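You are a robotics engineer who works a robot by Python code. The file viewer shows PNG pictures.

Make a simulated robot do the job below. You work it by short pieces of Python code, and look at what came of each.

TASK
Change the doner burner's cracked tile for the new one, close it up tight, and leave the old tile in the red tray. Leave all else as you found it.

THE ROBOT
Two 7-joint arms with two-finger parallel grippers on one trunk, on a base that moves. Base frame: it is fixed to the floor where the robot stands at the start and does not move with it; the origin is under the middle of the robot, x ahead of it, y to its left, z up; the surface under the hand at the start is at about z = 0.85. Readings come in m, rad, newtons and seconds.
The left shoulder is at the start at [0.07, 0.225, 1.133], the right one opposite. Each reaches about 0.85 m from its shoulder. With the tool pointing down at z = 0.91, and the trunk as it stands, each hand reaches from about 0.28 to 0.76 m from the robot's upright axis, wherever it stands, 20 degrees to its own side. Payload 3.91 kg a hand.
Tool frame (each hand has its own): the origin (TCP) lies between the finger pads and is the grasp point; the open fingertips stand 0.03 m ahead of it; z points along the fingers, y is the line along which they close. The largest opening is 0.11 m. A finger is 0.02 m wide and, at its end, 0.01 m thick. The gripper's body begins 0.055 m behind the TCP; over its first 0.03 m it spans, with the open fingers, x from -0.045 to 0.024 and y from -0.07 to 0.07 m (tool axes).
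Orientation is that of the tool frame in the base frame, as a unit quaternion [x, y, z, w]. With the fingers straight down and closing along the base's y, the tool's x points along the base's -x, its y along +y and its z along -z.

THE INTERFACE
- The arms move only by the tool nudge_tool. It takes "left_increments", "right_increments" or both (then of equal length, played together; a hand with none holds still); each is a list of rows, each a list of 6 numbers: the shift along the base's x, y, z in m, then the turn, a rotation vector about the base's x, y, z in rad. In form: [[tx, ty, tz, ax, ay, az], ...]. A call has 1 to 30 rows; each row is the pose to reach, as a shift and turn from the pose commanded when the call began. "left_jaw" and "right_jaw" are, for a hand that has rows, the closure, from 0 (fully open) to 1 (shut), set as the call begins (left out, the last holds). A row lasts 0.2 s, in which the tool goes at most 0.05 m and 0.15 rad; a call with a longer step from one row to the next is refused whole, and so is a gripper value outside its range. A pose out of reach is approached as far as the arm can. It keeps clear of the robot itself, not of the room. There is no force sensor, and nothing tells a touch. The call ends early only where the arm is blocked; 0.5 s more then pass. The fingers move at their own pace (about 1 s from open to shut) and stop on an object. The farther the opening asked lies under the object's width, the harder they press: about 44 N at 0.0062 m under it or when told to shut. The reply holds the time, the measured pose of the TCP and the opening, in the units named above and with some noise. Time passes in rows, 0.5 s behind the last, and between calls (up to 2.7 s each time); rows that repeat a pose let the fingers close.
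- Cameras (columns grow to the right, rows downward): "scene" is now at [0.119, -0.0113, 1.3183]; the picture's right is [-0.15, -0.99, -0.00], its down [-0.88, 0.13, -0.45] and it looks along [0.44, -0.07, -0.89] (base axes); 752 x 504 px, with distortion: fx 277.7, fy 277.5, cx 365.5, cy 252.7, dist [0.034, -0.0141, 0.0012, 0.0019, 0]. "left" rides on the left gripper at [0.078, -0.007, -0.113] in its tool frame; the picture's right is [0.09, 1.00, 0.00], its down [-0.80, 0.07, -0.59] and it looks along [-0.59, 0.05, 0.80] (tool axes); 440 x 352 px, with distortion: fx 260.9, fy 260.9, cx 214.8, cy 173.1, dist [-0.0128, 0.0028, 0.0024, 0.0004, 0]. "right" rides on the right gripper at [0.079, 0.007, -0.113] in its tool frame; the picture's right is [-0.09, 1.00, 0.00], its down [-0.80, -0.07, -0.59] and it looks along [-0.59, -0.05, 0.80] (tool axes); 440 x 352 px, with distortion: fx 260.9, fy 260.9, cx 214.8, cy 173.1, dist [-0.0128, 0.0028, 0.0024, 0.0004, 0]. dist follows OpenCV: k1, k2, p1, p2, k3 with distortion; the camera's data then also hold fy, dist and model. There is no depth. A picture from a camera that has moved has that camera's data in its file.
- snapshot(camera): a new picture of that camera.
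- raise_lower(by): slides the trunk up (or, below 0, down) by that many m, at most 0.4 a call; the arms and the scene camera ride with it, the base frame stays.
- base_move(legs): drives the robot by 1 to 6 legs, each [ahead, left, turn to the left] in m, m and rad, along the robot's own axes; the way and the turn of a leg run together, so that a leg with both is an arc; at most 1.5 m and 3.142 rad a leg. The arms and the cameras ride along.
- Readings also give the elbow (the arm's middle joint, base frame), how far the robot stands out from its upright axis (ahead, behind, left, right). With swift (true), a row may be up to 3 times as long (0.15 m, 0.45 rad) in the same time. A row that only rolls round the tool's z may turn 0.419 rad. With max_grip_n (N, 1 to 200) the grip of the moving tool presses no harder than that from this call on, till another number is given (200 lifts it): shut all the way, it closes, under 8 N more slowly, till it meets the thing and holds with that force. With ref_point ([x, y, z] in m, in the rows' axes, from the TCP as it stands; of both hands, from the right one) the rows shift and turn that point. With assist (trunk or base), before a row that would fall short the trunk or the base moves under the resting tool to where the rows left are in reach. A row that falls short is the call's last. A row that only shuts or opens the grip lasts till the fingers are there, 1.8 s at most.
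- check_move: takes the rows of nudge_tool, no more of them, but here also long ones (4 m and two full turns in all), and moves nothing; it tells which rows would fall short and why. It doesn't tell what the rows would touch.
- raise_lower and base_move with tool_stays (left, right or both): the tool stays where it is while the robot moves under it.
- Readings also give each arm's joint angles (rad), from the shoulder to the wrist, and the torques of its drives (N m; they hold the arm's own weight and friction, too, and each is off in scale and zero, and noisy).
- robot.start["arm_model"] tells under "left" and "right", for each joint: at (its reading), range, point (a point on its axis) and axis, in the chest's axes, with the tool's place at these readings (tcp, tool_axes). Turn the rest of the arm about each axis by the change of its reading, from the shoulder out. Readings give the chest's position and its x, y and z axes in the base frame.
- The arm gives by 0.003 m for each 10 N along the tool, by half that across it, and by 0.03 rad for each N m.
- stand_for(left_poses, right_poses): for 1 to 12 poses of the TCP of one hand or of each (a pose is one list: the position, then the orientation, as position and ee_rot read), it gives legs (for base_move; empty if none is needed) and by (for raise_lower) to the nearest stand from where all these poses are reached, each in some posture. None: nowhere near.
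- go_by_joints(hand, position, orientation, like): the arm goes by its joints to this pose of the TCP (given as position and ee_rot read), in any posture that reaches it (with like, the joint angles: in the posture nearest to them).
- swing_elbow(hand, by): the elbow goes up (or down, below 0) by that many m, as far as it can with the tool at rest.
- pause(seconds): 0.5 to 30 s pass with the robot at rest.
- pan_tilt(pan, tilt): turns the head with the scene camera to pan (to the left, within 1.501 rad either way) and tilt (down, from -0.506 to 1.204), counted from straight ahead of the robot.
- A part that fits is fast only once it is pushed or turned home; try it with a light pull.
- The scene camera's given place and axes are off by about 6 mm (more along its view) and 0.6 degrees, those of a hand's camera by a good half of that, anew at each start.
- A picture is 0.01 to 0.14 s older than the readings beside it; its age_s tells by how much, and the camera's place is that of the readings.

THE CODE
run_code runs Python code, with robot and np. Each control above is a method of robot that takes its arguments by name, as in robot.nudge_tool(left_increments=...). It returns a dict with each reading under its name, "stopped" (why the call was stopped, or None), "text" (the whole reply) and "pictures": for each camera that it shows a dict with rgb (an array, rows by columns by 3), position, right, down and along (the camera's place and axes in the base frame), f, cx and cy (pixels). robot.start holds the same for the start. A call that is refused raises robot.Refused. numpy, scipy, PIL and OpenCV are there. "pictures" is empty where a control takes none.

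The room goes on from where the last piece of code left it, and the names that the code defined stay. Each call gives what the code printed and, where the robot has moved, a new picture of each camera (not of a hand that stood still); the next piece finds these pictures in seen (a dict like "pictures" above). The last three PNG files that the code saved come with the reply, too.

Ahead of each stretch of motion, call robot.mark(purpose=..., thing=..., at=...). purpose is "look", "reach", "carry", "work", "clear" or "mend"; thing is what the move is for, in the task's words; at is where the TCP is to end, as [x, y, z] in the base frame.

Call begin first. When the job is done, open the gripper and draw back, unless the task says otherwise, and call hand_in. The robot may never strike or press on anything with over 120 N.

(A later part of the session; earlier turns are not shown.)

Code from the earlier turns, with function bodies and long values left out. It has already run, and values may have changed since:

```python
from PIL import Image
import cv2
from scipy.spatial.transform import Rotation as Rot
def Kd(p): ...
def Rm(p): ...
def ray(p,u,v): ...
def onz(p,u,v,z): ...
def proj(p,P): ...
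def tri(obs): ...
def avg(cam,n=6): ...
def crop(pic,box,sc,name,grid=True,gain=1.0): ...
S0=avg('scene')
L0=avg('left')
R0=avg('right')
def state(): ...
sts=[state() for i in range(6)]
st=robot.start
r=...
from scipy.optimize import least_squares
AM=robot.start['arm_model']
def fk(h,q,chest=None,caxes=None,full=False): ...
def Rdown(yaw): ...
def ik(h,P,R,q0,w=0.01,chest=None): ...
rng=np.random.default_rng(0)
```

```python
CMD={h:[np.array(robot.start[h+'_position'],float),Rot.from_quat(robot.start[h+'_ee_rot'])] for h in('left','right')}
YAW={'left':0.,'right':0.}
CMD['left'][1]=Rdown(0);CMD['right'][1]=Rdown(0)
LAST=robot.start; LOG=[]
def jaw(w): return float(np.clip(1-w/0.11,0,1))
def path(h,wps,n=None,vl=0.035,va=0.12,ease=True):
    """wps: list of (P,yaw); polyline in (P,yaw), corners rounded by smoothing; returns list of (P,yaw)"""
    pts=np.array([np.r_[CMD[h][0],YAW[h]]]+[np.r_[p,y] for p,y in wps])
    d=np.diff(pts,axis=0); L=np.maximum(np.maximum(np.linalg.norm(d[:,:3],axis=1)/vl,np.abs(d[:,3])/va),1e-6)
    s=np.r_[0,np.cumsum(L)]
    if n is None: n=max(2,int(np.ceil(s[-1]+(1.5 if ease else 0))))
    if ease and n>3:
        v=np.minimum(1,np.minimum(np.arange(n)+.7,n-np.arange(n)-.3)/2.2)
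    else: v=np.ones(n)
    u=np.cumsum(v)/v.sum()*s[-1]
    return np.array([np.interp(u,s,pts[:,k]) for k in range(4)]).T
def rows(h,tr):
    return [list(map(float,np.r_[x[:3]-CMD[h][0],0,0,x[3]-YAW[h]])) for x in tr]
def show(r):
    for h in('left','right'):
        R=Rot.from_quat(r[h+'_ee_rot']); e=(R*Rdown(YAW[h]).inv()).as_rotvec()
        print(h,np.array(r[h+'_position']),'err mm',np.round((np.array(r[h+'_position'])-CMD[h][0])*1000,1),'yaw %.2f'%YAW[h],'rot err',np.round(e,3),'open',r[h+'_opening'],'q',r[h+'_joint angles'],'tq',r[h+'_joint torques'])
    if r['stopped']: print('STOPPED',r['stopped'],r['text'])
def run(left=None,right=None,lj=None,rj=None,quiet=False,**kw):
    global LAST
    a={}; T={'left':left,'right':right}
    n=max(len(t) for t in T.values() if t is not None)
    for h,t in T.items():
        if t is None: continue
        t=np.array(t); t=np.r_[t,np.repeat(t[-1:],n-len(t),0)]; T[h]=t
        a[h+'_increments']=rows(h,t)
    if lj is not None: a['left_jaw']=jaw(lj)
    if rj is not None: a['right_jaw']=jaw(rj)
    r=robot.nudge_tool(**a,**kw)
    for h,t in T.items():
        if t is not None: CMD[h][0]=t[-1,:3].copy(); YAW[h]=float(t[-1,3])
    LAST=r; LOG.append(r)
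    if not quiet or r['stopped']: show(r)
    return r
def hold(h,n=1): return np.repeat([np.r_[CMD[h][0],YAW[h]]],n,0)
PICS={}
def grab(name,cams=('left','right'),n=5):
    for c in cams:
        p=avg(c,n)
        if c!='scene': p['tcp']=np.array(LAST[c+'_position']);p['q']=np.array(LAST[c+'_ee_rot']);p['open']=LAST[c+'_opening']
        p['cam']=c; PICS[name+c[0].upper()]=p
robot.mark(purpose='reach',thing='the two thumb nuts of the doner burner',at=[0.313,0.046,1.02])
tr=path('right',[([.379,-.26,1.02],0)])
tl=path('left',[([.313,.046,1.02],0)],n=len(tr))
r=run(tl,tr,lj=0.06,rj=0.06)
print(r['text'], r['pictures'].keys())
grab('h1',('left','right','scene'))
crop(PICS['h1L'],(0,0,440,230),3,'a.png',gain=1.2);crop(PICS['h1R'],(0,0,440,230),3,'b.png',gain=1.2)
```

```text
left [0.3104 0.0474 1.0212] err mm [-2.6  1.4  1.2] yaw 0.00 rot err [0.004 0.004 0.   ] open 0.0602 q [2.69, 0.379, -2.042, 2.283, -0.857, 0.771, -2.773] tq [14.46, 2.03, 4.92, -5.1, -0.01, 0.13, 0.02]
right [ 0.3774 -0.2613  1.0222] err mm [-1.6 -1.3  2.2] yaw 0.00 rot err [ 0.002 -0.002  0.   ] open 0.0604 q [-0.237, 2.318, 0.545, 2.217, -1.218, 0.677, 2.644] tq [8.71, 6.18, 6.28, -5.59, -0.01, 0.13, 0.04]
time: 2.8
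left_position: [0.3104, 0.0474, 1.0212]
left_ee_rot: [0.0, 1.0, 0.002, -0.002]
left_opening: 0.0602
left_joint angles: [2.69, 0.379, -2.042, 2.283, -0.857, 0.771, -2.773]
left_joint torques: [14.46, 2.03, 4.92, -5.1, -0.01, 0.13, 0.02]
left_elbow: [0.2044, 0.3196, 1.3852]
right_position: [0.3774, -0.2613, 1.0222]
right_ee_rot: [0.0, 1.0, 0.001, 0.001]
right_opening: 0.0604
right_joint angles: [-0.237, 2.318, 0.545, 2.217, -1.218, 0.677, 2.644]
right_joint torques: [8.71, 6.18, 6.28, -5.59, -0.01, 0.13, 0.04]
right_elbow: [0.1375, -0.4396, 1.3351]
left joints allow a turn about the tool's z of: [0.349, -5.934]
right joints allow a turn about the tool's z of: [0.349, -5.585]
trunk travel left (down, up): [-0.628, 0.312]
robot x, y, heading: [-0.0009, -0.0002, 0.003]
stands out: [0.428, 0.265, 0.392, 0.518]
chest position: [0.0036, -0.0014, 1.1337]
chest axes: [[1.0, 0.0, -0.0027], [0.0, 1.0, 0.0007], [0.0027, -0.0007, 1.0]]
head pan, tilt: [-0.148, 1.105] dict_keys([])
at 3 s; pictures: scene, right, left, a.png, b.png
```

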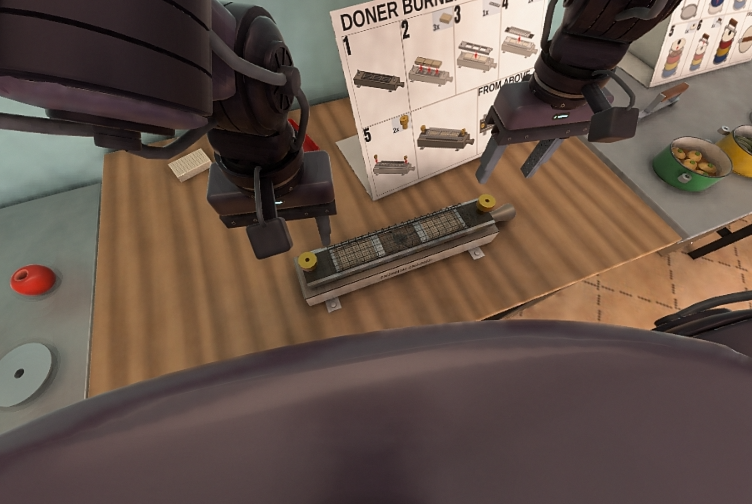

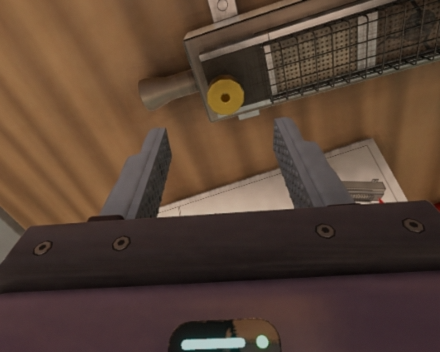

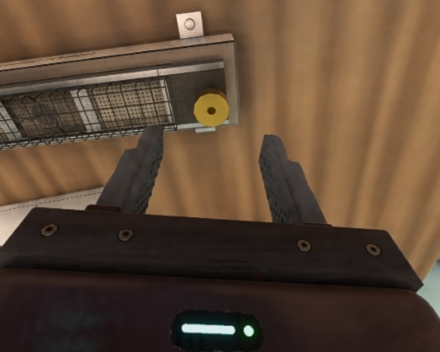

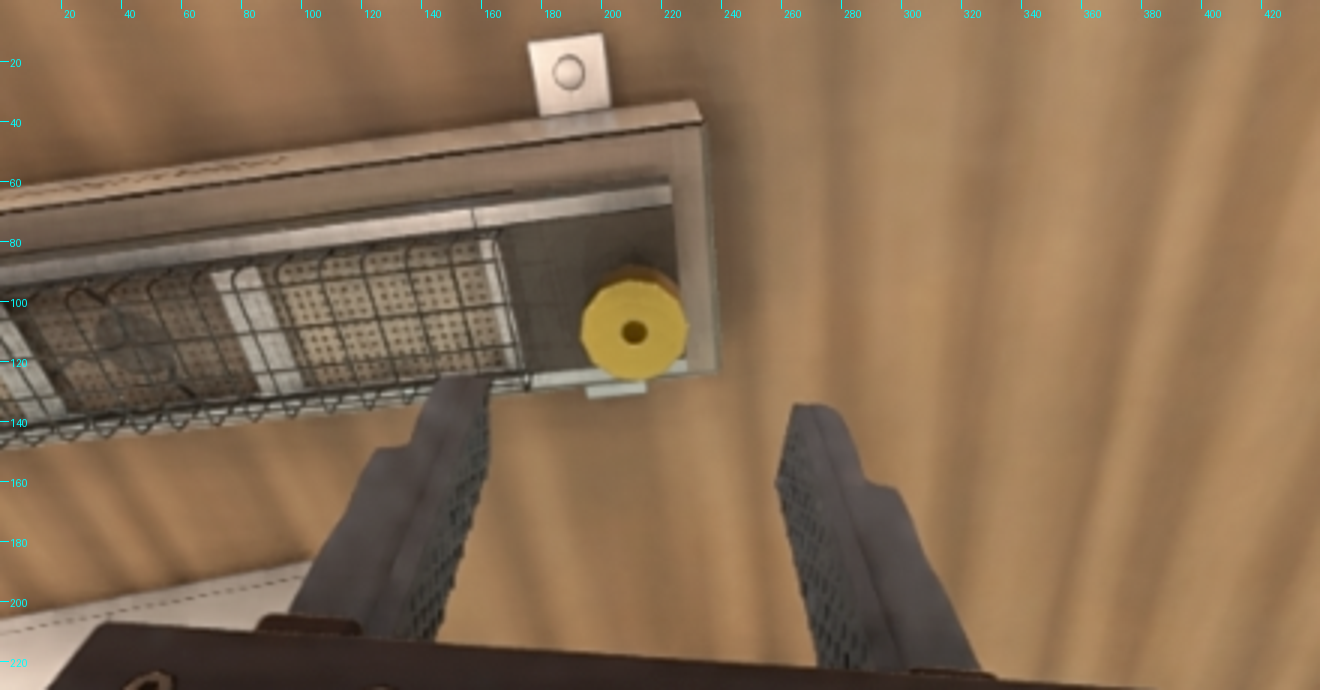

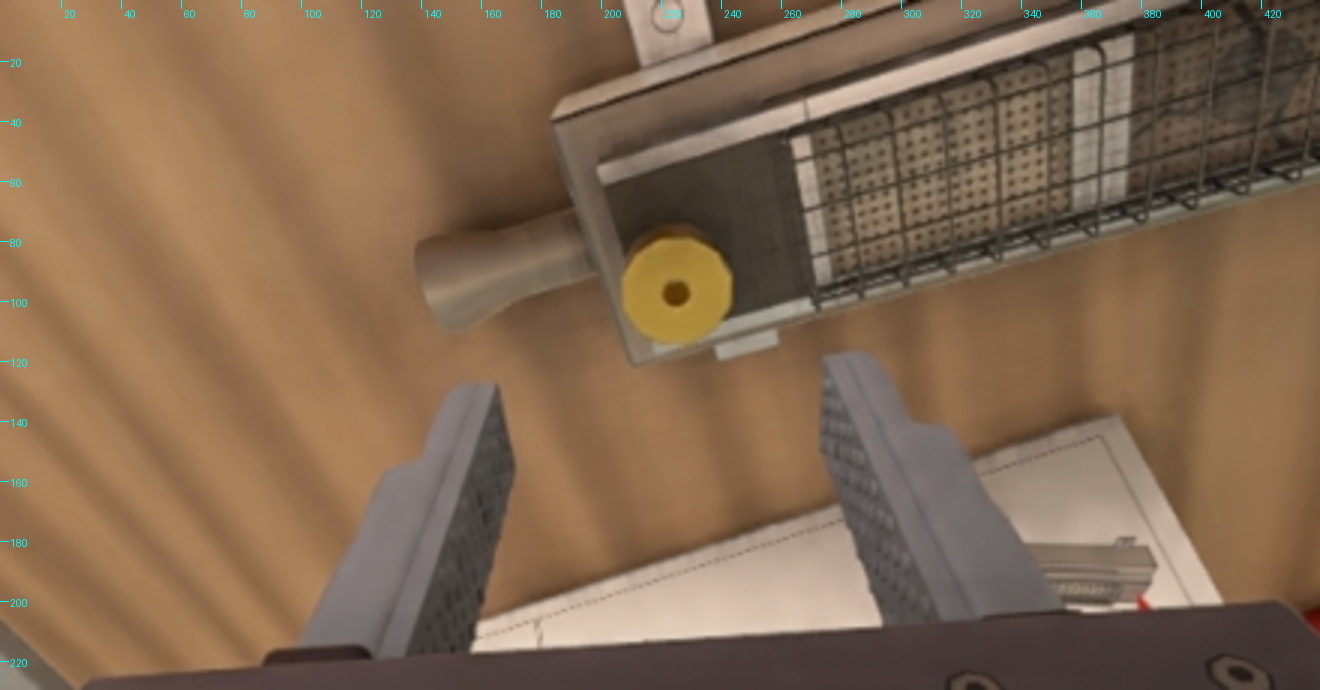

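```python
L1,R1,S1=PICS['h1L'],PICS['h1R'],PICS['h1S']
ps=[robot.snapshot(camera='left')['pictures']['left'] for i in range(6)]
print(np.array([p['position'] for p in ps]))
for h,p in(('left',L1),('right',R1)):
    R=Rot.from_quat(p['q']); print(h,R.inv().apply(p['position']-p['tcp']),R.inv().as_matrix()@Rm(p))
for h,p in(('left',L0),('right',R0)):
    p['tcp']=np.array(robot.start[h+'_position']);p['q']=np.array(robot.start[h+'_ee_rot']);p['cam']=h;p['open']=robot.start[h+'_opening']
    R=Rot.from_quat(p['q']); print(h,R.inv().apply(p['position']-p['tcp']),R.inv().as_matrix()@Rm(p))
S0['cam']='scene'
crop(L1,(140,0,290,175),7,'a.png',gain=1.3);crop(R1,(150,0,300,175),7,'b.png',gain=1.3)
crop(R0,(100,100,340,175),6,'c.png',gain=1.3)
```

```text
[[0.2325 0.0402 1.1343]
 [0.2325 0.0402 1.1343]
 [0.2325 0.0402 1.1343]
 [0.2325 0.0402 1.1343]
 [0.2325 0.0402 1.1343]
 [0.2325 0.0402 1.1343]]
left [ 0.0784 -0.0067 -0.1128] [[ 0.0887 -0.8006 -0.5925]
 [ 0.9961  0.0713  0.053 ]
 [-0.0002 -0.5948  0.8038]]
right [ 0.0795  0.0059 -0.1137] [[-0.0877 -0.8009 -0.5924]
 [ 0.9962 -0.0708 -0.0517]
 [-0.0004 -0.5946  0.804 ]]
left [ 0.079  -0.007  -0.1127] [[ 0.0881 -0.8008 -0.5923]
 [ 0.9961  0.0708  0.0525]
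 [-0.0001 -0.5947  0.804 ]]
right [ 0.0788  0.0047 -0.113 ] [[-0.0888 -0.8    -0.5934]
 [ 0.996  -0.0725 -0.0514]
 [-0.0019 -0.5956  0.8033]]
at 3 s; pictures: a.png, b.png, c.png
```

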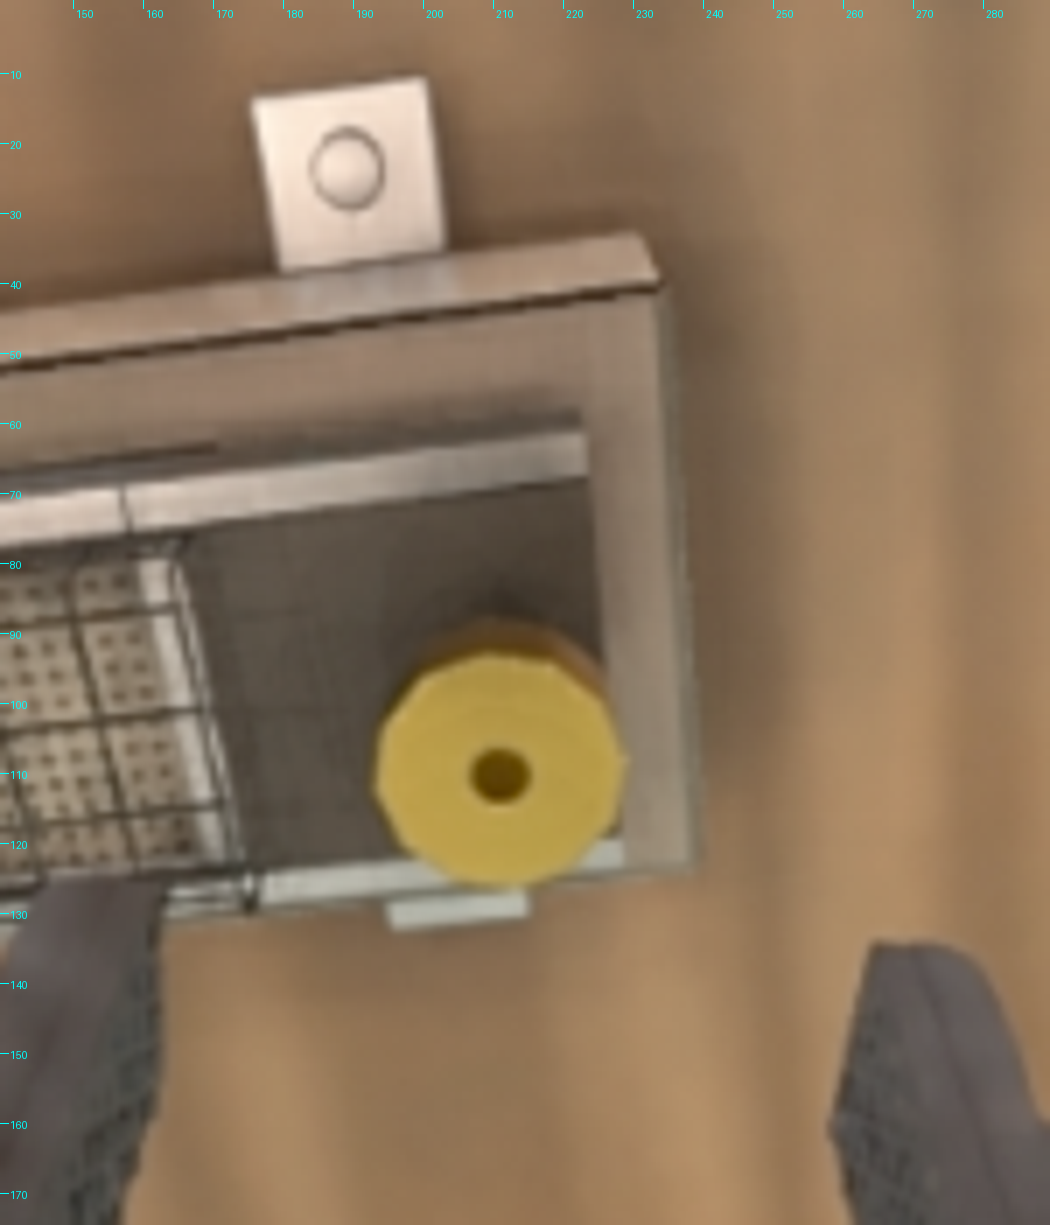

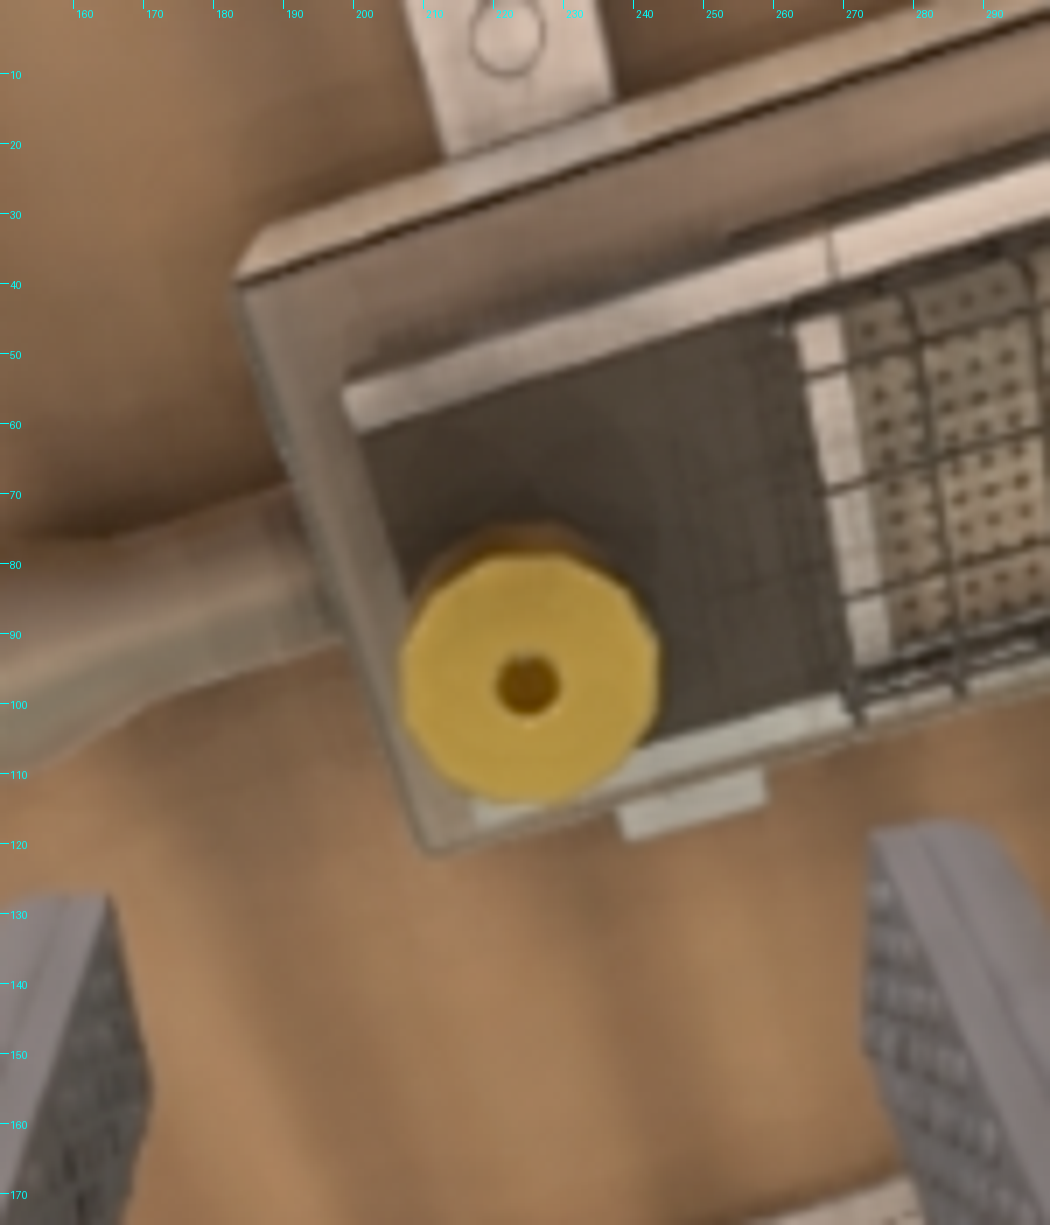

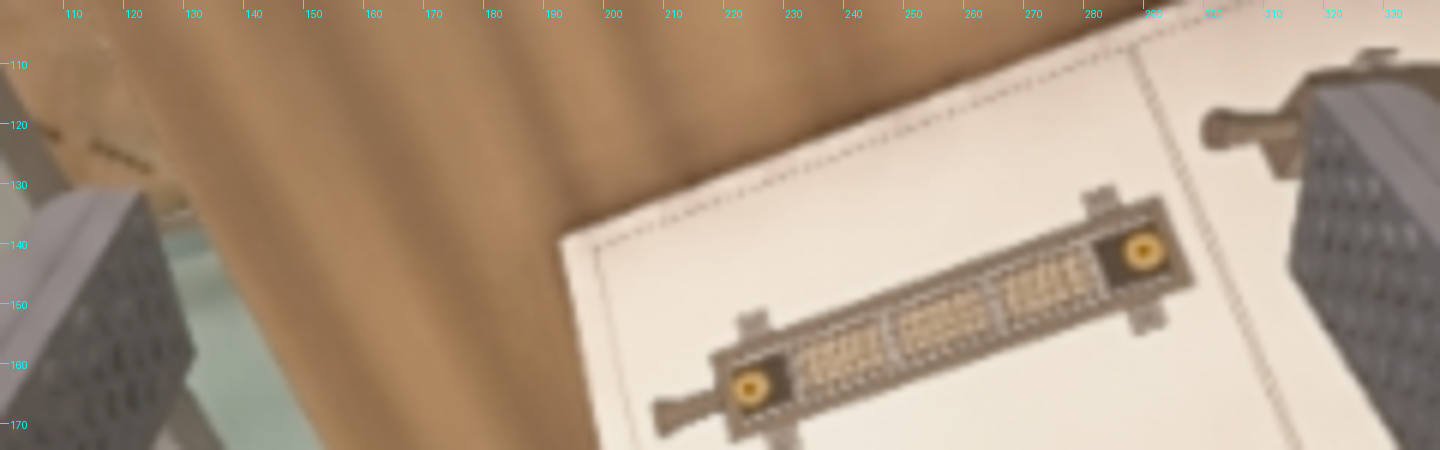

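```python
PICS.update(S0=S0,L0=L0,R0=R0,L1=L1,R1=R1)
MOUNT={'left':(np.array([0.0785,-0.007,-0.1128]),np.array([[0.0884,-0.8007,-0.5924],[0.9961,0.071,0.0527],[0,-0.5948,0.8039]])),
       'right':(np.array([0.079,0.0066,-0.113]),np.array([[-0.0884,-0.8007,-0.5924],[0.9961,-0.071,-0.0527],[0,-0.5948,0.8039]]))}
def toolpose(p):
    t,M=MOUNT[p['cam']]; R=Rot.from_matrix(Rm(p)@M.T); return p['position']-R.apply(t),R
PAR=dict(cx=.346,cy=-.107,th=0.213,Ln=.156,zn=.935,Lf=.168,Wf=.03,zf=.905,Lb=.18,Wb=.043,zb=.885,f1=.13,f2=.155,Wt=.065,zt=.852,tipz=.03,tipx=.01,tipy=0.)
PRI=dict(tipz=(.03,.001),tipx=(.01,.0005),tipy=(0,.0005))
for c in('left','right','scene'):
    s=1 if c=='scene' else .6
    for k,sg in zip('xyzabc',(.004*s,.004*s,.010*s,.008*s,.008*s,.008*s)): PAR[c+k]=0.;PRI[c+k]=(0,sg)
def B(a,b,z,P=None):
    P=P or PAR; th=P['th']
    return np.array([P['cx']-a*np.sin(th)+b*np.cos(th),P['cy']+a*np.cos(th)+b*np.sin(th),z])
def toB(X,P=None):
    P=P or PAR; th=P['th'];d=np.array(X[:2])-[P['cx'],P['cy']]
    return np.array([-d[0]*np.sin(th)+d[1]*np.cos(th),d[0]*np.cos(th)+d[1]*np.sin(th),X[2]])
def cal(p,P=None):
    P=P or PAR; c=p['cam']; q=dict(p); R=Rm(p)
    q['position']=p['position']+R@np.array([P[c+k] for k in 'xyz'])
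    R2=R@Rot.from_rotvec([P[c+k] for k in 'abc']).as_matrix()
    q['right'],q['down'],q['along']=R2.T; return q
def feat(name,p,P):
    if name[0]=='tip':
        T,R=toolpose(p); return T+R.apply([name[1]*P['tipx'],name[2]*(p['open']/2+P['tipy']),P['tipz']])
    if name[0]=='nut': return B(name[1]*P['Ln'],0,P['zn'],P)
    if name[0]=='fr': return B(name[1]*P['Lf'],name[2]*P['Wf'],P['zf'],P)
    if name[0]=='bd': return B(name[1]*P['Lb'],name[2]*P['Wb'],P['zb'],P)
    if name[0]=='ft': return B(name[1]*P['f%d'%name[3]],name[2]*P['Wt'],P['zt'],P)
    if name[0]=='pt': return np.array([P[name[1]+k] for k in('X','Y','Z')])
    if name[0]=='fn': return name[1](P)
def addpt(n,X):
    for k,v in zip('XYZ',X): PAR[n+k]=float(v)
addpt('cBL',[.47,-.08,.85]);addpt('cBR',[.6,-.48,.85])
OBS=[('L0',('tip',1,-1),119.8,122.3),('L0',('tip',-1,-1),123.2,150.7),('L0',('tip',1,1),303.7,137.3),('L0',('tip',-1,1),295.6,163.5),
('L1',('tip',1,-1),162.8,125.5),('L1',('tip',1,1),263.8,134),('L1',('tip',-1,1),257.8,160.7),
('R0',('tip',1,-1),122.7,130.7),('R0',('tip',-1,-1),132,158.3),('R0',('tip',1,1),317,114),('R0',('tip',-1,1),314.2,144),
('R1',('tip',1,-1),165.2,127.2),('R1',('tip',-1,-1),171.5,155.5),('R1',('tip',1,1),274,117.8),('R1',('tip',-1,1),272.7,148),
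('L0',('nut',1),202,13.7),('L0',('fr',1,1),220,41.7),('L0',('bd',1,1),230.7,47.5),('L0',('ft',1,1,1),190.2,67.2),('L0',('ft',1,1,2),209.2,65),
('L1',('nut',1),210.8,110.2),('L1',('fr',1,-1),222.8,61.3),('L1',('fr',1,1),228.5,123),('L1',('bd',1,-1),234.3,40.5),('L1',('bd',1,1),239.3,124),('L1',('ft',1,-1,1),175.5,13.3),('L1',('ft',1,-1,2),200.3,10.5),('L1',('ft',1,1,1),195.5,132.5),('L1',('ft',1,1,2),215,130.3),
('R1',('nut',-1),224.8,97.2),('R1',('fr',-1,-1),198.3,55),('R1',('fr',-1,1),217.5,117),('R1',('bd',-1,-1),183,40),('R1',('bd',-1,1),210.5,122),('R1',('ft',-1,1,2),239,119.7),('R1',('ft',-1,1,1),259.3,114),('R1',('pt','cBL'),371.5,137.7),
('R0',('ft',-1,1,2),363.5,11),('R0',('pt','cBR'),192.5,139),
('S0',('nut',1),306.3,259.4),('S0',('nut',-1),486.7,200.1),('S0',('ft',1,-1,2),327.5,312),('S0',('ft',1,-1,1),340.7,307.5),('S0',('ft',-1,-1,1),474,259.3),('S0',('ft',-1,-1,2),484,255.3),('S0',('bd',1,-1),305,298.5),('S0',('bd',-1,-1),498.7,231),('S0',('fr',1,-1),306.8,285.5),('S0',('fr',-1,-1),494.5,221),('S0',('pt','cBL'),373.3,199.5),('S0',('pt','cBR'),532.5,134.5)]
def bundle(verbose=True,posesig=(0.0004,0.001)):
    keys=list(PAR); pn=sorted({o[0] for o in OBS})
    def f(x,ret=False):
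        P=dict(zip(keys,x)); ex=x[len(keys):].reshape(-1,6); C={};C0={}
        for n,e in zip(pn,ex):
            q=cal(PICS[n],P); C0[n]=q; q=dict(q); q['position']=q['position']+e[:3]; R=Rot.from_rotvec(e[3:]).as_matrix()@Rm(q); q['right'],q['down'],q['along']=R.T; C[n]=q
        res=np.array([proj((C0 if o[1][0]=='tip' else C)[o[0]],feat(o[1],PICS[o[0]],P))[0]-o[2:4] for o in OBS])
        if ret: return res
        return np.r_[res.ravel()/0.5,[(P[k]-m)/s for k,(m,s) in PRI.items()],(ex/np.repeat(posesig,3)).ravel()]
    x0=np.r_[[PAR[k] for k in keys],np.zeros(6*len(pn))]
    s=least_squares(f,x0,x_scale=0.001,loss='soft_l1',f_scale=2,diff_step=None)
    PAR.update(zip(keys,s.x)); sd=np.sqrt(np.diag(np.linalg.pinv(s.jac.T@s.jac)))
    res=f(s.x,True)
    if verbose:
        print(', '.join('%s %.4f(%.1f)'%(k,PAR[k],e*1000) for k,e in zip(keys,sd))); print('rms',res.std())
        for o,r_ in zip(OBS,res):
            if np.abs(r_).max()>1: print(o,r_)
bundle()
print(B(PAR['Ln'],0,PAR['zn']),B(-PAR['Ln'],0,PAR['zn']),toolpose(L1)[0],toolpose(R1)[0])
for p,pts in((L1,[(193,110),(228.7,109)]),(R1,[(206.5,96),(243.7,96)])):
    a,b=[onz(cal(p),*u,PAR['zn']) for u in pts];print(np.linalg.norm(a-b))
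```

```text
cx 0.3411(0.8), cy -0.1051(0.4), th 0.2039(1.8), Ln 0.1551(0.4), zn 0.9399(1.9), Lf 0.1680(0.4), Wf 0.0276(0.3), zf 0.9080(1.9), Lb 0.1789(0.5), Wb 0.0389(0.3), zb 0.8880(2.0), f1 0.1287(0.5), f2 0.1520(0.5), Wt 0.0619(0.3), zt 0.8518(1.9), tipz 0.0297(1.0), tipx 0.0097(0.1), tipy 0.0006(0.3), leftx 0.0011(0.6), lefty -0.0028(0.8), leftz -0.0008(1.2), lefta 0.0022(3.4), leftb 0.0035(3.6), leftc -0.0014(2.1), rightx -0.0027(0.6), righty 0.0009(0.8), rightz 0.0084(1.2), righta 0.0070(3.7), rightb 0.0000(3.3), rightc 0.0014(1.9), scenex 0.0020(2.6), sceney -0.0001(2.3), scenez 0.0013(2.2), scenea 0.0025(4.8), sceneb 0.0038(5.2), scenec 0.0068(2.5), cBLX 0.4688(1.6), cBLY -0.0842(1.1), cBLZ 0.8539(2.5), cBRX 0.5988(2.8), cBRY -0.4851(1.7), cBRZ 0.8500(4.3)
rms 0.2903019491959987
('R0', ('tip', 1, 1), 317, 114) [1.5162 0.2507]
[0.3097 0.0467 0.9399] [ 0.3725 -0.257   0.9399] [0.3106 0.0477 1.0212] [ 0.3769 -0.2619  1.0229]
0.027890053814911563
0.027623617786934684
at 3 s; pictures: none, as the robot has not moved
```

```python
def rect(p,c,z,half,res=0.0001,ang=0):
    """orthophoto on plane z about c; image up=+x (turned by ang), left=+y"""
    hx,hy=(half,half) if np.isscalar(half) else half
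    gx,gy=np.meshgrid(np.arange(hx,-hx,-res),np.arange(hy,-hy,-res),indexing='ij')
    X=np.c_[c[0]+gx.ravel()*np.cos(ang)-gy.ravel()*np.sin(ang),c[1]+gx.ravel()*np.sin(ang)+gy.ravel()*np.cos(ang),np.full(gx.size,z)]
    q=cal(p); cc=(X-q['position'])@Rm(q); x=cc[:,0]/cc[:,2];y=cc[:,1]/cc[:,2];r2=x*x+y*y;k1,k2,p1,p2,k3=q['dist']
    f=1+k1*r2+k2*r2*r2; u=(x*f+2*p1*x*y+p2*(r2+2*x*x))*q['f']+q['cx']; v=(y*f+p1*(r2+2*y*y)+2*p2*x*y)*q['fy']+q['cy']
    return cv2.remap(p['rgb'],u.reshape(gx.shape).astype(np.float32),v.reshape(gx.shape).astype(np.float32),cv2.INTER_CUBIC)
def nutphase(p,c,z):
    im=rect(p,c,z,0.02).astype(float); y=im[...,1]-im[...,2]
    an=np.linspace(0,2*np.pi,360,endpoint=False); rr=np.arange(110,170)
    rad=[]
    for a in an:
        v=cv2.remap(y.astype(np.float32),(200-rr*np.sin(a)).astype(np.float32)[None],(200-rr*np.cos(a)).astype(np.float32)[None],cv2.INTER_LINEAR)[0]
        g=np.convolve(np.diff(v),np.ones(5)/5,'same'); rad.append(rr[np.argmin(g)]+.5)
    rad=np.array(rad)*1e-4
    A=np.c_[np.ones(360),np.cos(an),np.sin(an),np.cos(12*an),np.sin(12*an)]; s=np.linalg.lstsq(A,rad,rcond=None)[0]
    return s[0],s[1:3],np.hypot(s[3],s[4]),np.arctan2(s[4],s[3])/12
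NL=B(PAR['Ln'],0,PAR['zn']);NR=B(-PAR['Ln'],0,PAR['zn'])
ph={}
for h,p,c in(('left',L1,NL),('right',R1,NR)):
    o=nutphase(p,c,c[2]);print(o); ph[h]=(o[3]+np.pi/12+0.2)%(np.pi/6)-0.2
print('flat-aligned yaw',ph)
def tp(h):
    p=robot.snapshot(camera=h)['pictures'][h];p['cam']=h;return toolpose(p)
def off(h): return tp(h)[0]-CMD[h][0]
robot.mark(purpose='reach',thing='the two thumb nuts of the doner burner',at=[NL[0],NL[1],0.955])
tl=path('left',[(np.r_[NL[:2],0.985]-off('left'),ph['left']),(np.r_[NL[:2],0.955]-off('left'),ph['left'])],n=6)
tr=path('right',[(np.r_[NR[:2],0.985]-off('right'),ph['right']),(np.r_[NR[:2],0.955]-off('right'),ph['right'])],n=6)
r=run(tl,tr,lj=0.044,rj=0.044)
grab('h2'); print(tp('left')[0],NL,tp('right')[0],NR)
crop(PICS['h2L'],(60,0,360,230),4,'a.png',gain=1.2);crop(PICS['h2R'],(60,0,360,230),4,'b.png',gain=1.2)
```

```text
(np.float64(0.013697777777777788), array([ 0.0002, -0.0001]), np.float64(0.00017782572713322036), np.float64(0.19376298155236996))
(np.float64(0.013639444444444449), array([-0.0001,  0.0002]), np.float64(0.00012952692057438108), np.float64(0.20634475131930544))
flat-aligned yaw {'left': np.float64(-0.06803640624677948), 'right': np.float64(-0.055454636479844)}
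left [0.312  0.0465 0.9559] err mm [-0.2  1.5  2.1] yaw -0.07 rot err [-0.002  0.    -0.   ] open 0.0439 q [2.548, 0.309, -2.11, 2.321, -0.799, 0.555, -2.803] tq [13.47, 2.23, 4.71, -2.91, 0.15, 0.06, -0.03]
right [ 0.3734 -0.2583  0.9537] err mm [-1.2 -3.2  1.6] yaw -0.06 rot err [ 0.006 -0.006  0.001] open 0.0446 q [-0.389, 2.286, 0.503, 2.288, -1.103, 0.473, 2.779] tq [9.67, 5.2, 6.24, -4.61, 0.02, 0.09, 0.01]
[0.3105 0.0462 0.9567] [0.3097 0.0467 0.9399] [ 0.3733 -0.2564  0.9536] [ 0.3725 -0.257   0.9399]
at 4 s; pictures: scene, right, left, a.png, b.png
```

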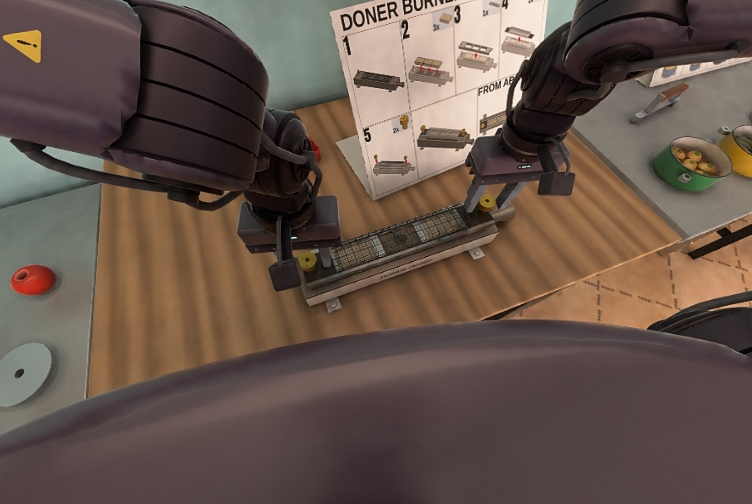

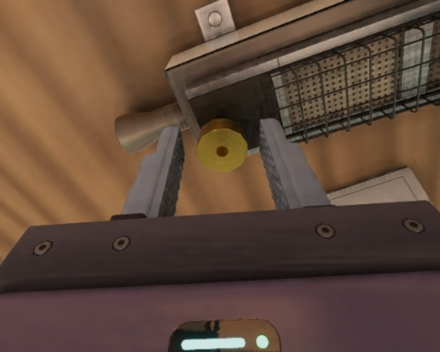

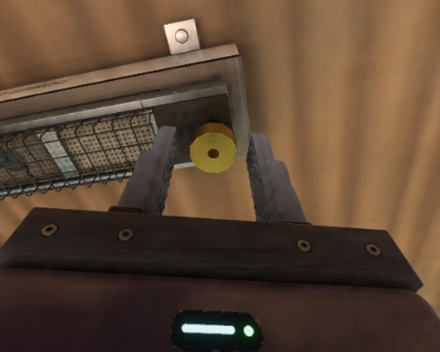

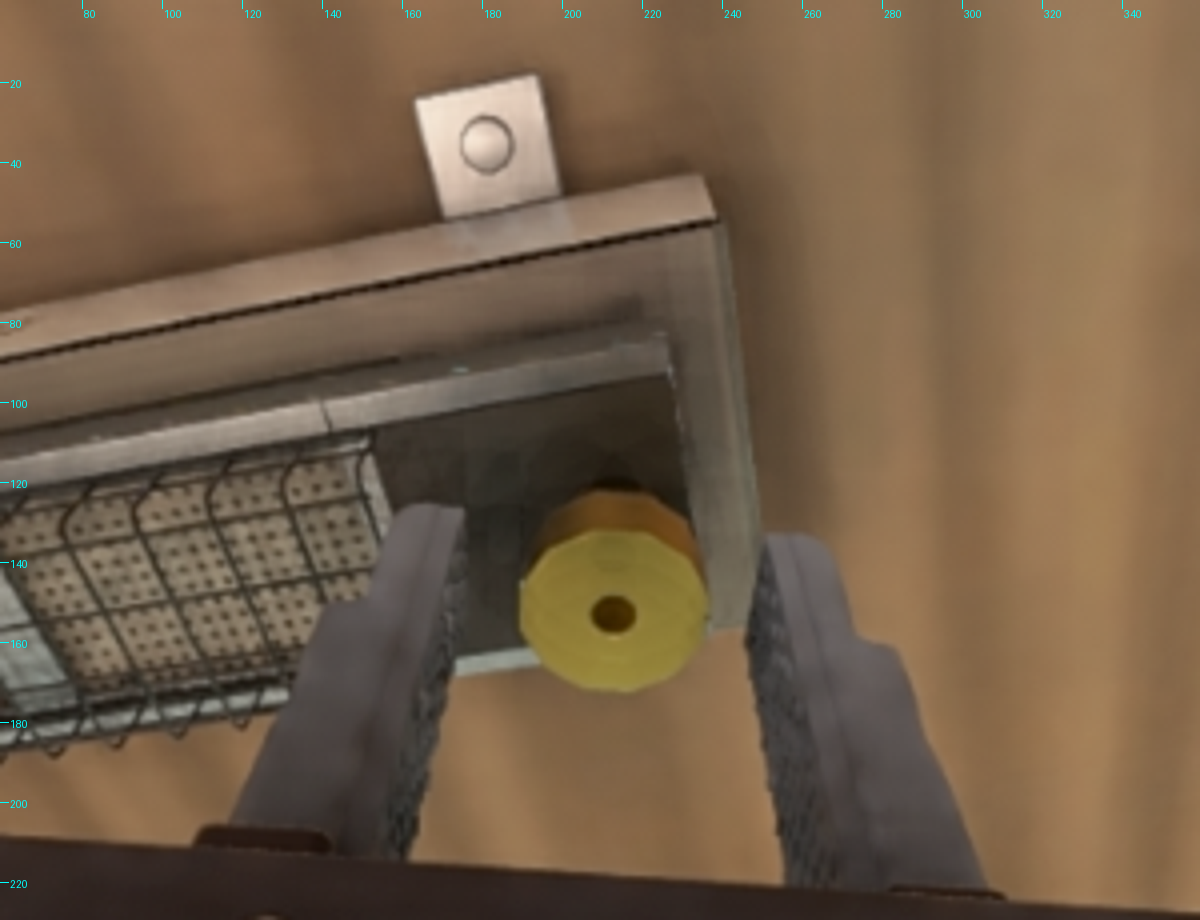

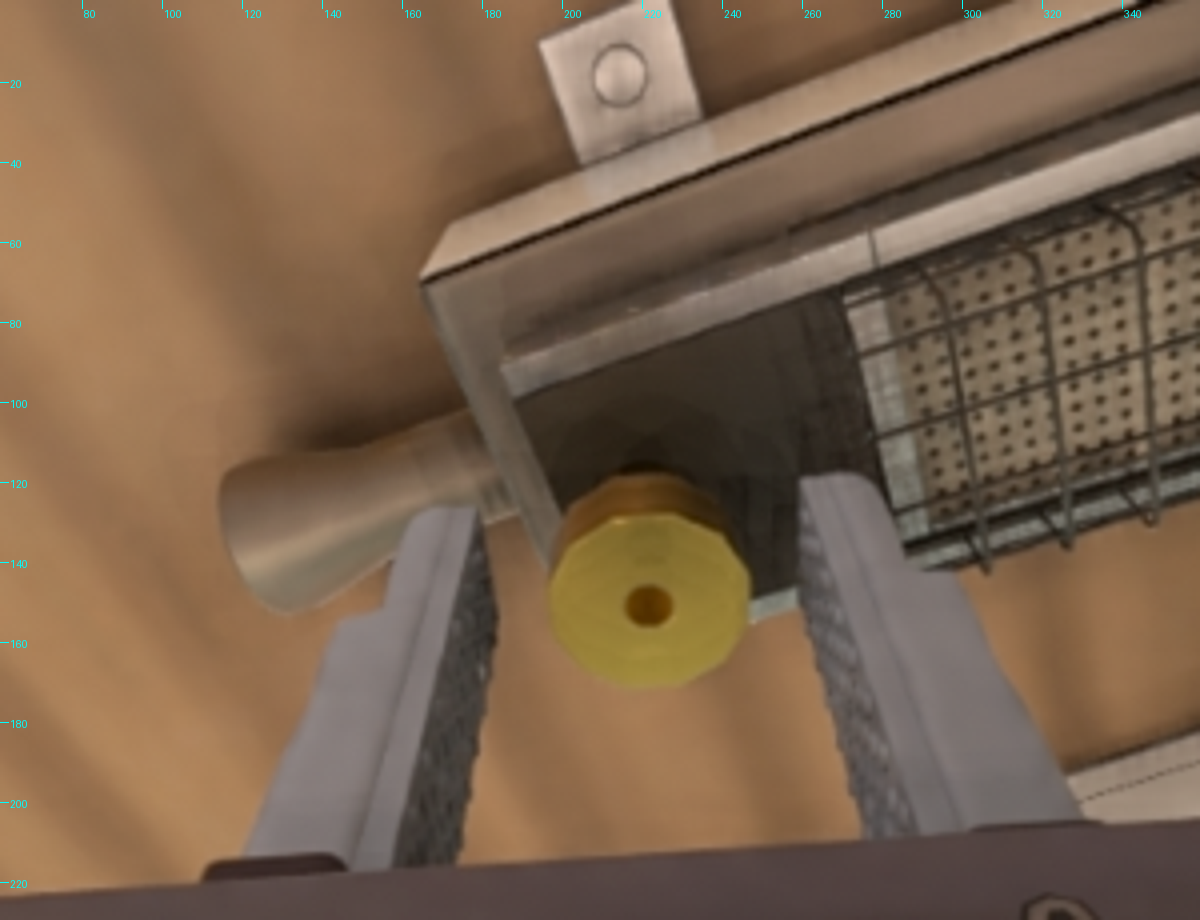

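```python
OBS+=[('h2L',('nut',1),212.6,152.3),('h2L',('fr',1,-1),225.8,84.3),('h2L',('bd',1,-1),239.5,54.3),('h2L',('ft',1,-1,1),162.7,24),('h2L',('ft',1,-1,2),193.6,17.4),('h2L',('tip',1,-1),175,126),('h2L',('tip',1,1),250.3,132.6),
('h2R',('nut',-1),221.5,150.4),('h2R',('fr',-1,-1),184.3,91.3),('h2R',('bd',-1,-1),164,69.3),('h2R',('ft',-1,-1,2),193.6,35.6),('h2R',('tip',1,-1),178.3,125.6),('h2R',('tip',1,1),259.3,118.8),('h2R',('tip',-1,-1),183.8,154)]
bundle(posesig=(0.0007,0.0015))
NL=B(PAR['Ln'],0,PAR['zn']);NR=B(-PAR['Ln'],0,PAR['zn']);print(NL,NR)
def nut_in_tool(p,D=0.0274):
    """fit the top face of the nut: returns centre in tool frame, using its hole and its width"""
    T,R=toolpose(p); return T,R
for h,n,uv,w in(('left','h2L',(212.6,152.3),[(189,150),(236.3,153)]),('right','h2R',(221.5,150.4),[(196.7,151),(247,148)])):
    p=PICS[n];T,R=toolpose(p);X=onz(cal(p),*uv,PAR['zn']);print(h,X,'in tool',R.inv().apply(X-T),'width',np.linalg.norm(onz(cal(p),*w[0],PAR['zn'])-onz(cal(p),*w[1],PAR['zn'])), (R*Rdown(YAW[h]).inv()).as_rotvec())
# head height
for z in (.93,.928,.926,.924): print(z,proj(cal(PICS['h2L']),np.r_[NL[:2]-[.0137,0],z]),proj(cal(PICS['h2R']),np.r_[NR[:2]-[.0137,0],z]))
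print(LAST['text'])
```

```text
cx 0.3413(0.8), cy -0.1048(0.4), th 0.2036(1.8), Ln 0.1548(0.4), zn 0.9389(1.6), Lf 0.1679(0.4), Wf 0.0278(0.2), zf 0.9070(1.8), Lb 0.1790(0.5), Wb 0.0393(0.3), zb 0.8867(1.8), f1 0.1284(0.5), f2 0.1518(0.5), Wt 0.0619(0.4), zt 0.8514(1.8), tipz 0.0297(1.0), tipx 0.0098(0.1), tipy 0.0008(0.2), leftx 0.0013(0.6), lefty -0.0029(0.8), leftz -0.0013(1.1), lefta 0.0009(3.3), leftb 0.0031(3.3), leftc -0.0022(2.0), rightx -0.0025(0.5), righty 0.0013(0.8), rightz 0.0076(1.1), righta 0.0084(3.8), rightb -0.0011(3.1), rightc 0.0012(1.8), scenex 0.0019(2.6), sceney 0.0005(2.3), scenez 0.0025(2.1), scenea 0.0031(4.9), sceneb 0.0034(5.2), scenec 0.0071(2.7), cBLX 0.4683(1.6), cBLY -0.0838(1.1), cBLZ 0.8542(2.4), cBRX 0.5997(2.9), cBRY -0.4857(1.7), cBRZ 0.8481(4.3)
rms 2.183404789584847
('L1', ('tip', 1, -1), 162.8, 125.5) [-1.0001 -0.0021]
('R0', ('tip', 1, 1), 317, 114) [1.2567 0.1846]
('h2R', ('bd', -1, -1), 164, 69.3) [0.2535 1.0905]
('h2R', ('ft', -1, -1, 2), 193.6, 35.6) [ -0.2703 -24.7149]
[0.31   0.0468 0.9389] [ 0.3726 -0.2564  0.9389]
left [0.3093 0.0466 0.9389] in tool [0.0012 0.0003 0.0178] width 0.02766237805895675 [-0.0014  0.     -0.0011]
right [ 0.3734 -0.2558  0.9389] in tool [-0.      0.0006  0.0147] width 0.02741375761825991 [ 0.0032 -0.0035  0.0025]
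0.93 [[213.4895 125.2391]] [[216.4821 119.2935]]
0.928 [[213.5043 123.7287]] [[216.4508 117.7508]]
0.926 [[213.5188 122.2498]] [[216.4201 116.243 ]]
0.924 [[213.5331 120.8016]] [[216.3901 114.7687]]
time: 4.5
left_position: [0.312, 0.0465, 0.9559]
left_ee_rot: [0.034, 0.999, -0.001, 0.0]
left_opening: 0.0439
left_joint angles: [2.548, 0.309, -2.11, 2.321, -0.799, 0.555, -2.803]
left_joint torques: [13.47, 2.23, 4.71, -2.91, 0.15, 0.06, -0.03]
left_elbow: [0.2401, 0.2991, 1.3681]
right_position: [0.3734, -0.2583, 0.9537]
right_ee_rot: [0.027, 1.0, 0.003, 0.003]
right_opening: 0.0446
right_joint angles: [-0.389, 2.286, 0.503, 2.288, -1.103, 0.473, 2.779]
right_joint torques: [9.67, 5.2, 6.24, -4.61, 0.02, 0.09, 0.01]
right_elbow: [0.1653, -0.4451, 1.3144]
left joints allow a turn about the tool's z of: [0.175, -5.934]
right joints allow a turn about the tool's z of: [0.175, -5.76]
trunk travel left (down, up): [-0.628, 0.312]
robot x, y, heading: [-0.0009, -0.0002, 0.003]
stands out: [0.421, 0.265, 0.375, 0.525]
chest position: [0.0036, -0.0015, 1.1338]
chest axes: [[1.0, 0.0, -0.0027], [0.0, 1.0, 0.0009], [0.0027, -0.0009, 1.0]]
head pan, tilt: [-0.148, 1.105]
at 4 s; pictures: none, as the robot has not moved
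```

```python
OBS=[o if not(o[0]=='h2R' and o[1][0]=='ft') else (o[0],o[1],193.8,10.2) for o in OBS]; bundle(False,posesig=(0.0007,0.0015))
robot.mark(purpose='work',thing='unscrew the two thumb nuts',at=[NL[0],NL[1],0.954])
tl=path('left',[(CMD['left'][0]+[-.001,.0002,-.0025],YAW['left'])],n=2); tr=path('right',[(CMD['right'][0]+[0,.0004,0],YAW['right'])],n=2)
tl=np.r_[tl,tl[-1:],tl[-1:]]
r=run(tl,tr,lj=0,rj=0)
grab('g1'); print(tp('left')[0],tp('right')[0])
def roll(h,da,dz=0,step=0.38,n=None):
    n=n or int(np.ceil(abs(da)/step+1))
    v=np.ones(n); 
    if n>2: v[0]=v[-1]=0.5
    u=np.cumsum(v)/v.sum()
    return np.array([np.r_[CMD[h][0]+[0,0,dz*x],YAW[h]+da*x] for x in u])
r=run(roll('left',0.4,n=4),roll('right',0.4,n=4))
grab('g2'); print(tp('left')[0],tp('right')[0])
def sheet(names,box,sc,name,gain=1.2):
    ims=[Image.fromarray(np.clip(255*(PICS[n]['rgb']/255.)**(1/gain),0,255).astype(np.uint8)).crop(box) for n in names]
    w,h=ims[0].size; w=int(w*sc);h=int(h*sc); nc=min(len(ims),max(1,1500//w)); nr=-(-len(ims)//nc)
    S=Image.new('RGB',(w*nc,h*nr))
    for i,m in enumerate(ims): S.paste(m.resize((w,h),Image.BICUBIC),(i%nc*w,i//nc*h))
    S.save(name)
sheet(['g1L','g2L','g1R','g2R'],(150,90,290,200),5,'a.png')
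```

```text
left [0.3115 0.0481 0.954 ] err mm [0.3 2.9 2.7] yaw -0.07 rot err [-0.002  0.     0.002] open 0.0269 q [2.541, 0.307, -2.114, 2.325, -0.798, 0.543, -2.8] tq [12.69, 0.26, 5.75, -2.19, 0.59, 0.57, 0.16]
right [ 0.3734 -0.2578  0.954 ] err mm [-1.2 -3.1  1.9] yaw -0.06 rot err [ 0.006 -0.004  0.001] open 0.0269 q [-0.391, 2.288, 0.504, 2.286, -1.103, 0.475, 2.78] tq [9.15, 4.73, 6.25, -3.9, 0.69, 0.14, 0.01]
[0.3108 0.0485 0.9541] [ 0.3733 -0.2559  0.9539]
left [0.3114 0.0484 0.954 ] err mm [0.2 3.2 2.7] yaw 0.33 rot err [-0.002  0.002  0.002] open 0.0269 q [2.513, 0.321, -2.089, 2.323, -0.836, 0.538, -2.41] tq [13.1, 1.13, 5.56, -3.08, 0.34, -0.2, 0.13]
right [ 0.374  -0.2569  0.9539] err mm [-0.6 -2.2  1.8] yaw 0.34 rot err [ 0.004 -0.001 -0.005] open 0.0269 q [-0.372, 2.313, 0.475, 2.286, -1.07, 0.489, 2.393] tq [9.16, 5.07, 6.44, -3.95, 0.58, 0.09, -0.04]
[0.3108 0.0474 0.9546] [ 0.3722 -0.2556  0.9543]
at 7 s; pictures: scene, right, left, a.png
```

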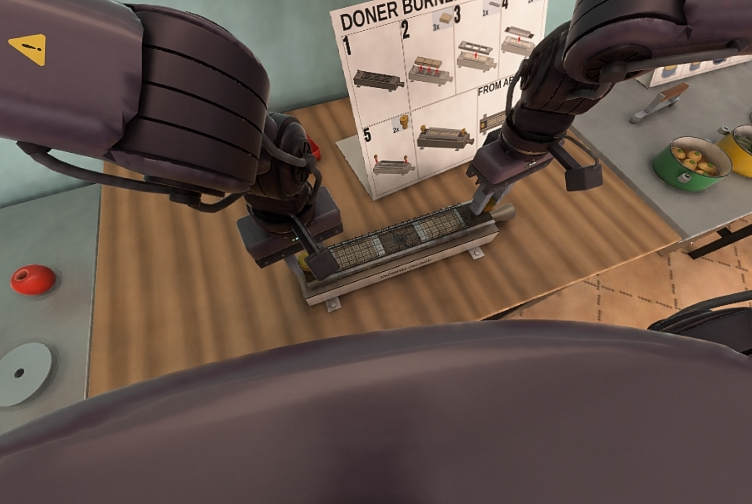

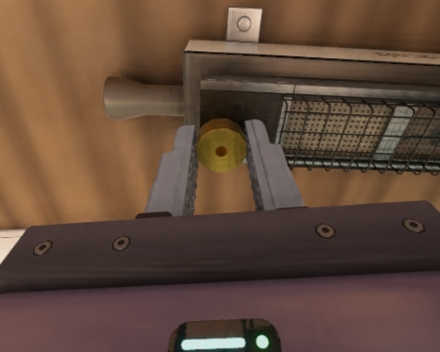

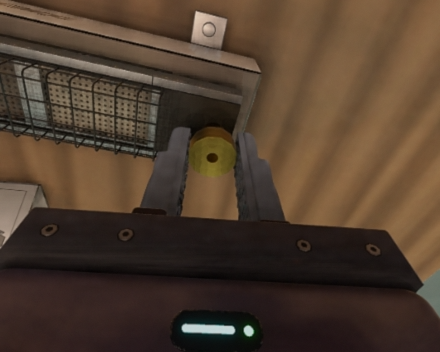

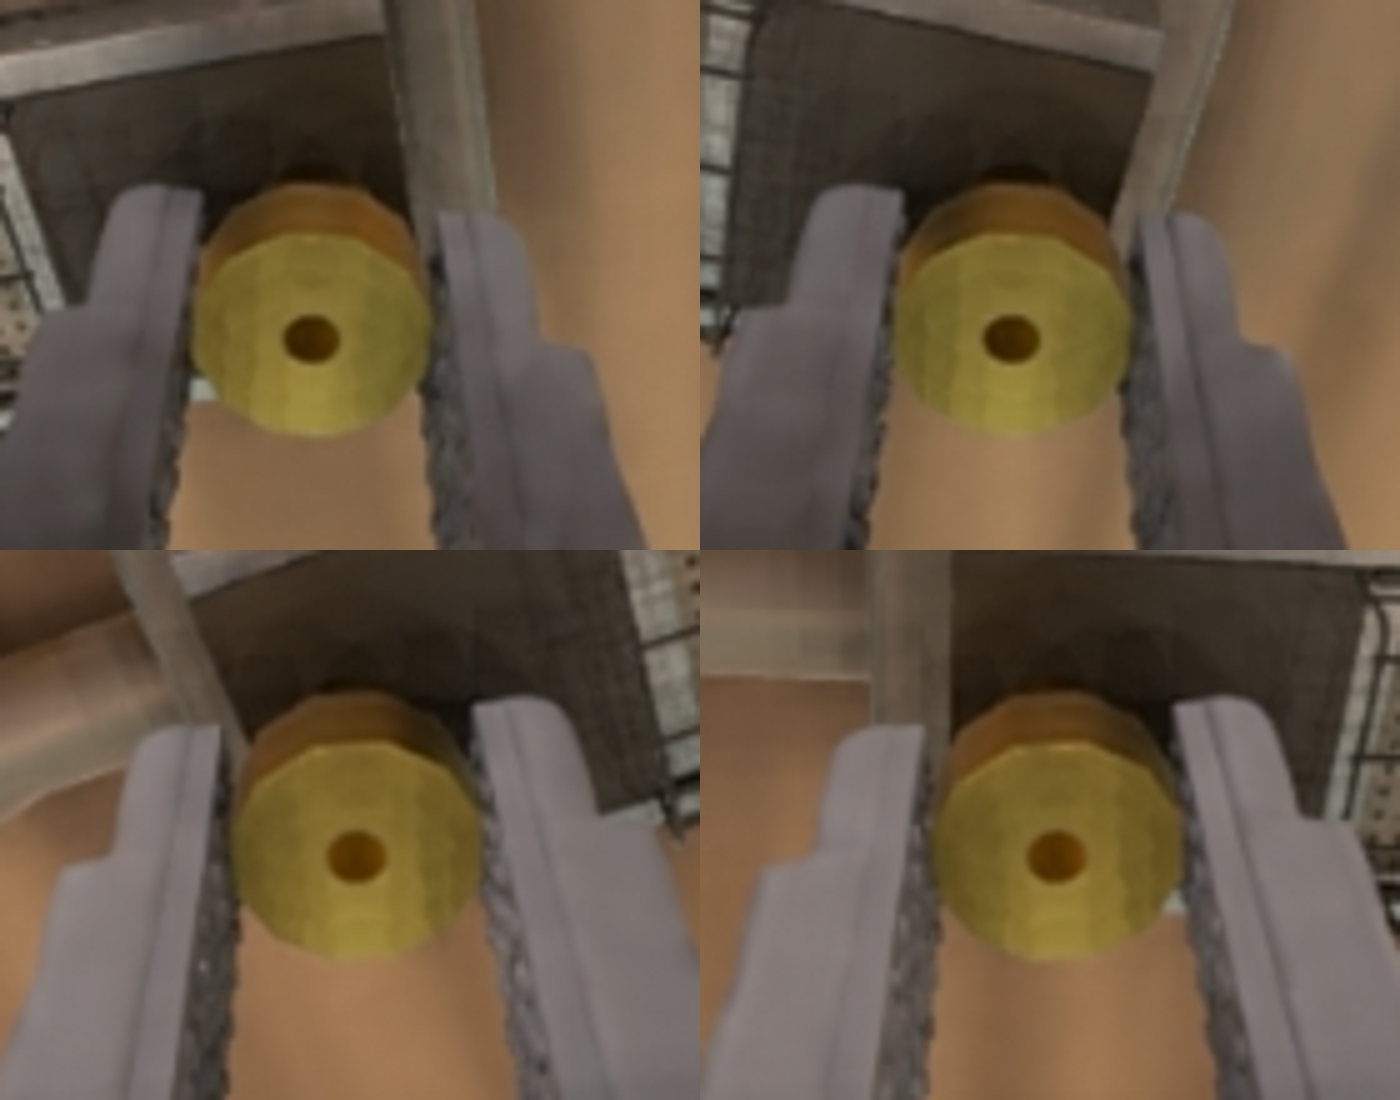

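```python
r=run(roll('left',2.7),roll('right',2.7))
grab('g3',('left','right','scene')); print(tp('left')[0],tp('right')[0])
sheet(['g3L','g3R'],(0,0,440,230),3,'a.png')
```

```text
left [0.3094 0.0459 0.9545] err mm [-1.8  0.7  3.2] yaw 3.03 rot err [0.002 0.002 0.002] open 0.0269 q [2.29, 0.401, -1.885, 2.302, -1.112, 0.475, 0.225] tq [13.41, 0.24, 5.46, -2.4, 0.68, -1.02, 0.06]
right [ 0.3725 -0.2562  0.9549] err mm [-2.1 -1.5  2.8] yaw 3.04 rot err [-0.006  0.006 -0.003] open 0.0269 q [-0.375, 2.328, 0.478, 2.281, -1.072, 0.497, -0.305] tq [9.39, 5.81, 6.96, -4.6, 1.47, -0.06, 0.0]
[0.3089 0.0472 0.9541] [ 0.3714 -0.2564  0.9555]
at 9 s; pictures: scene, right, left, a.png
```

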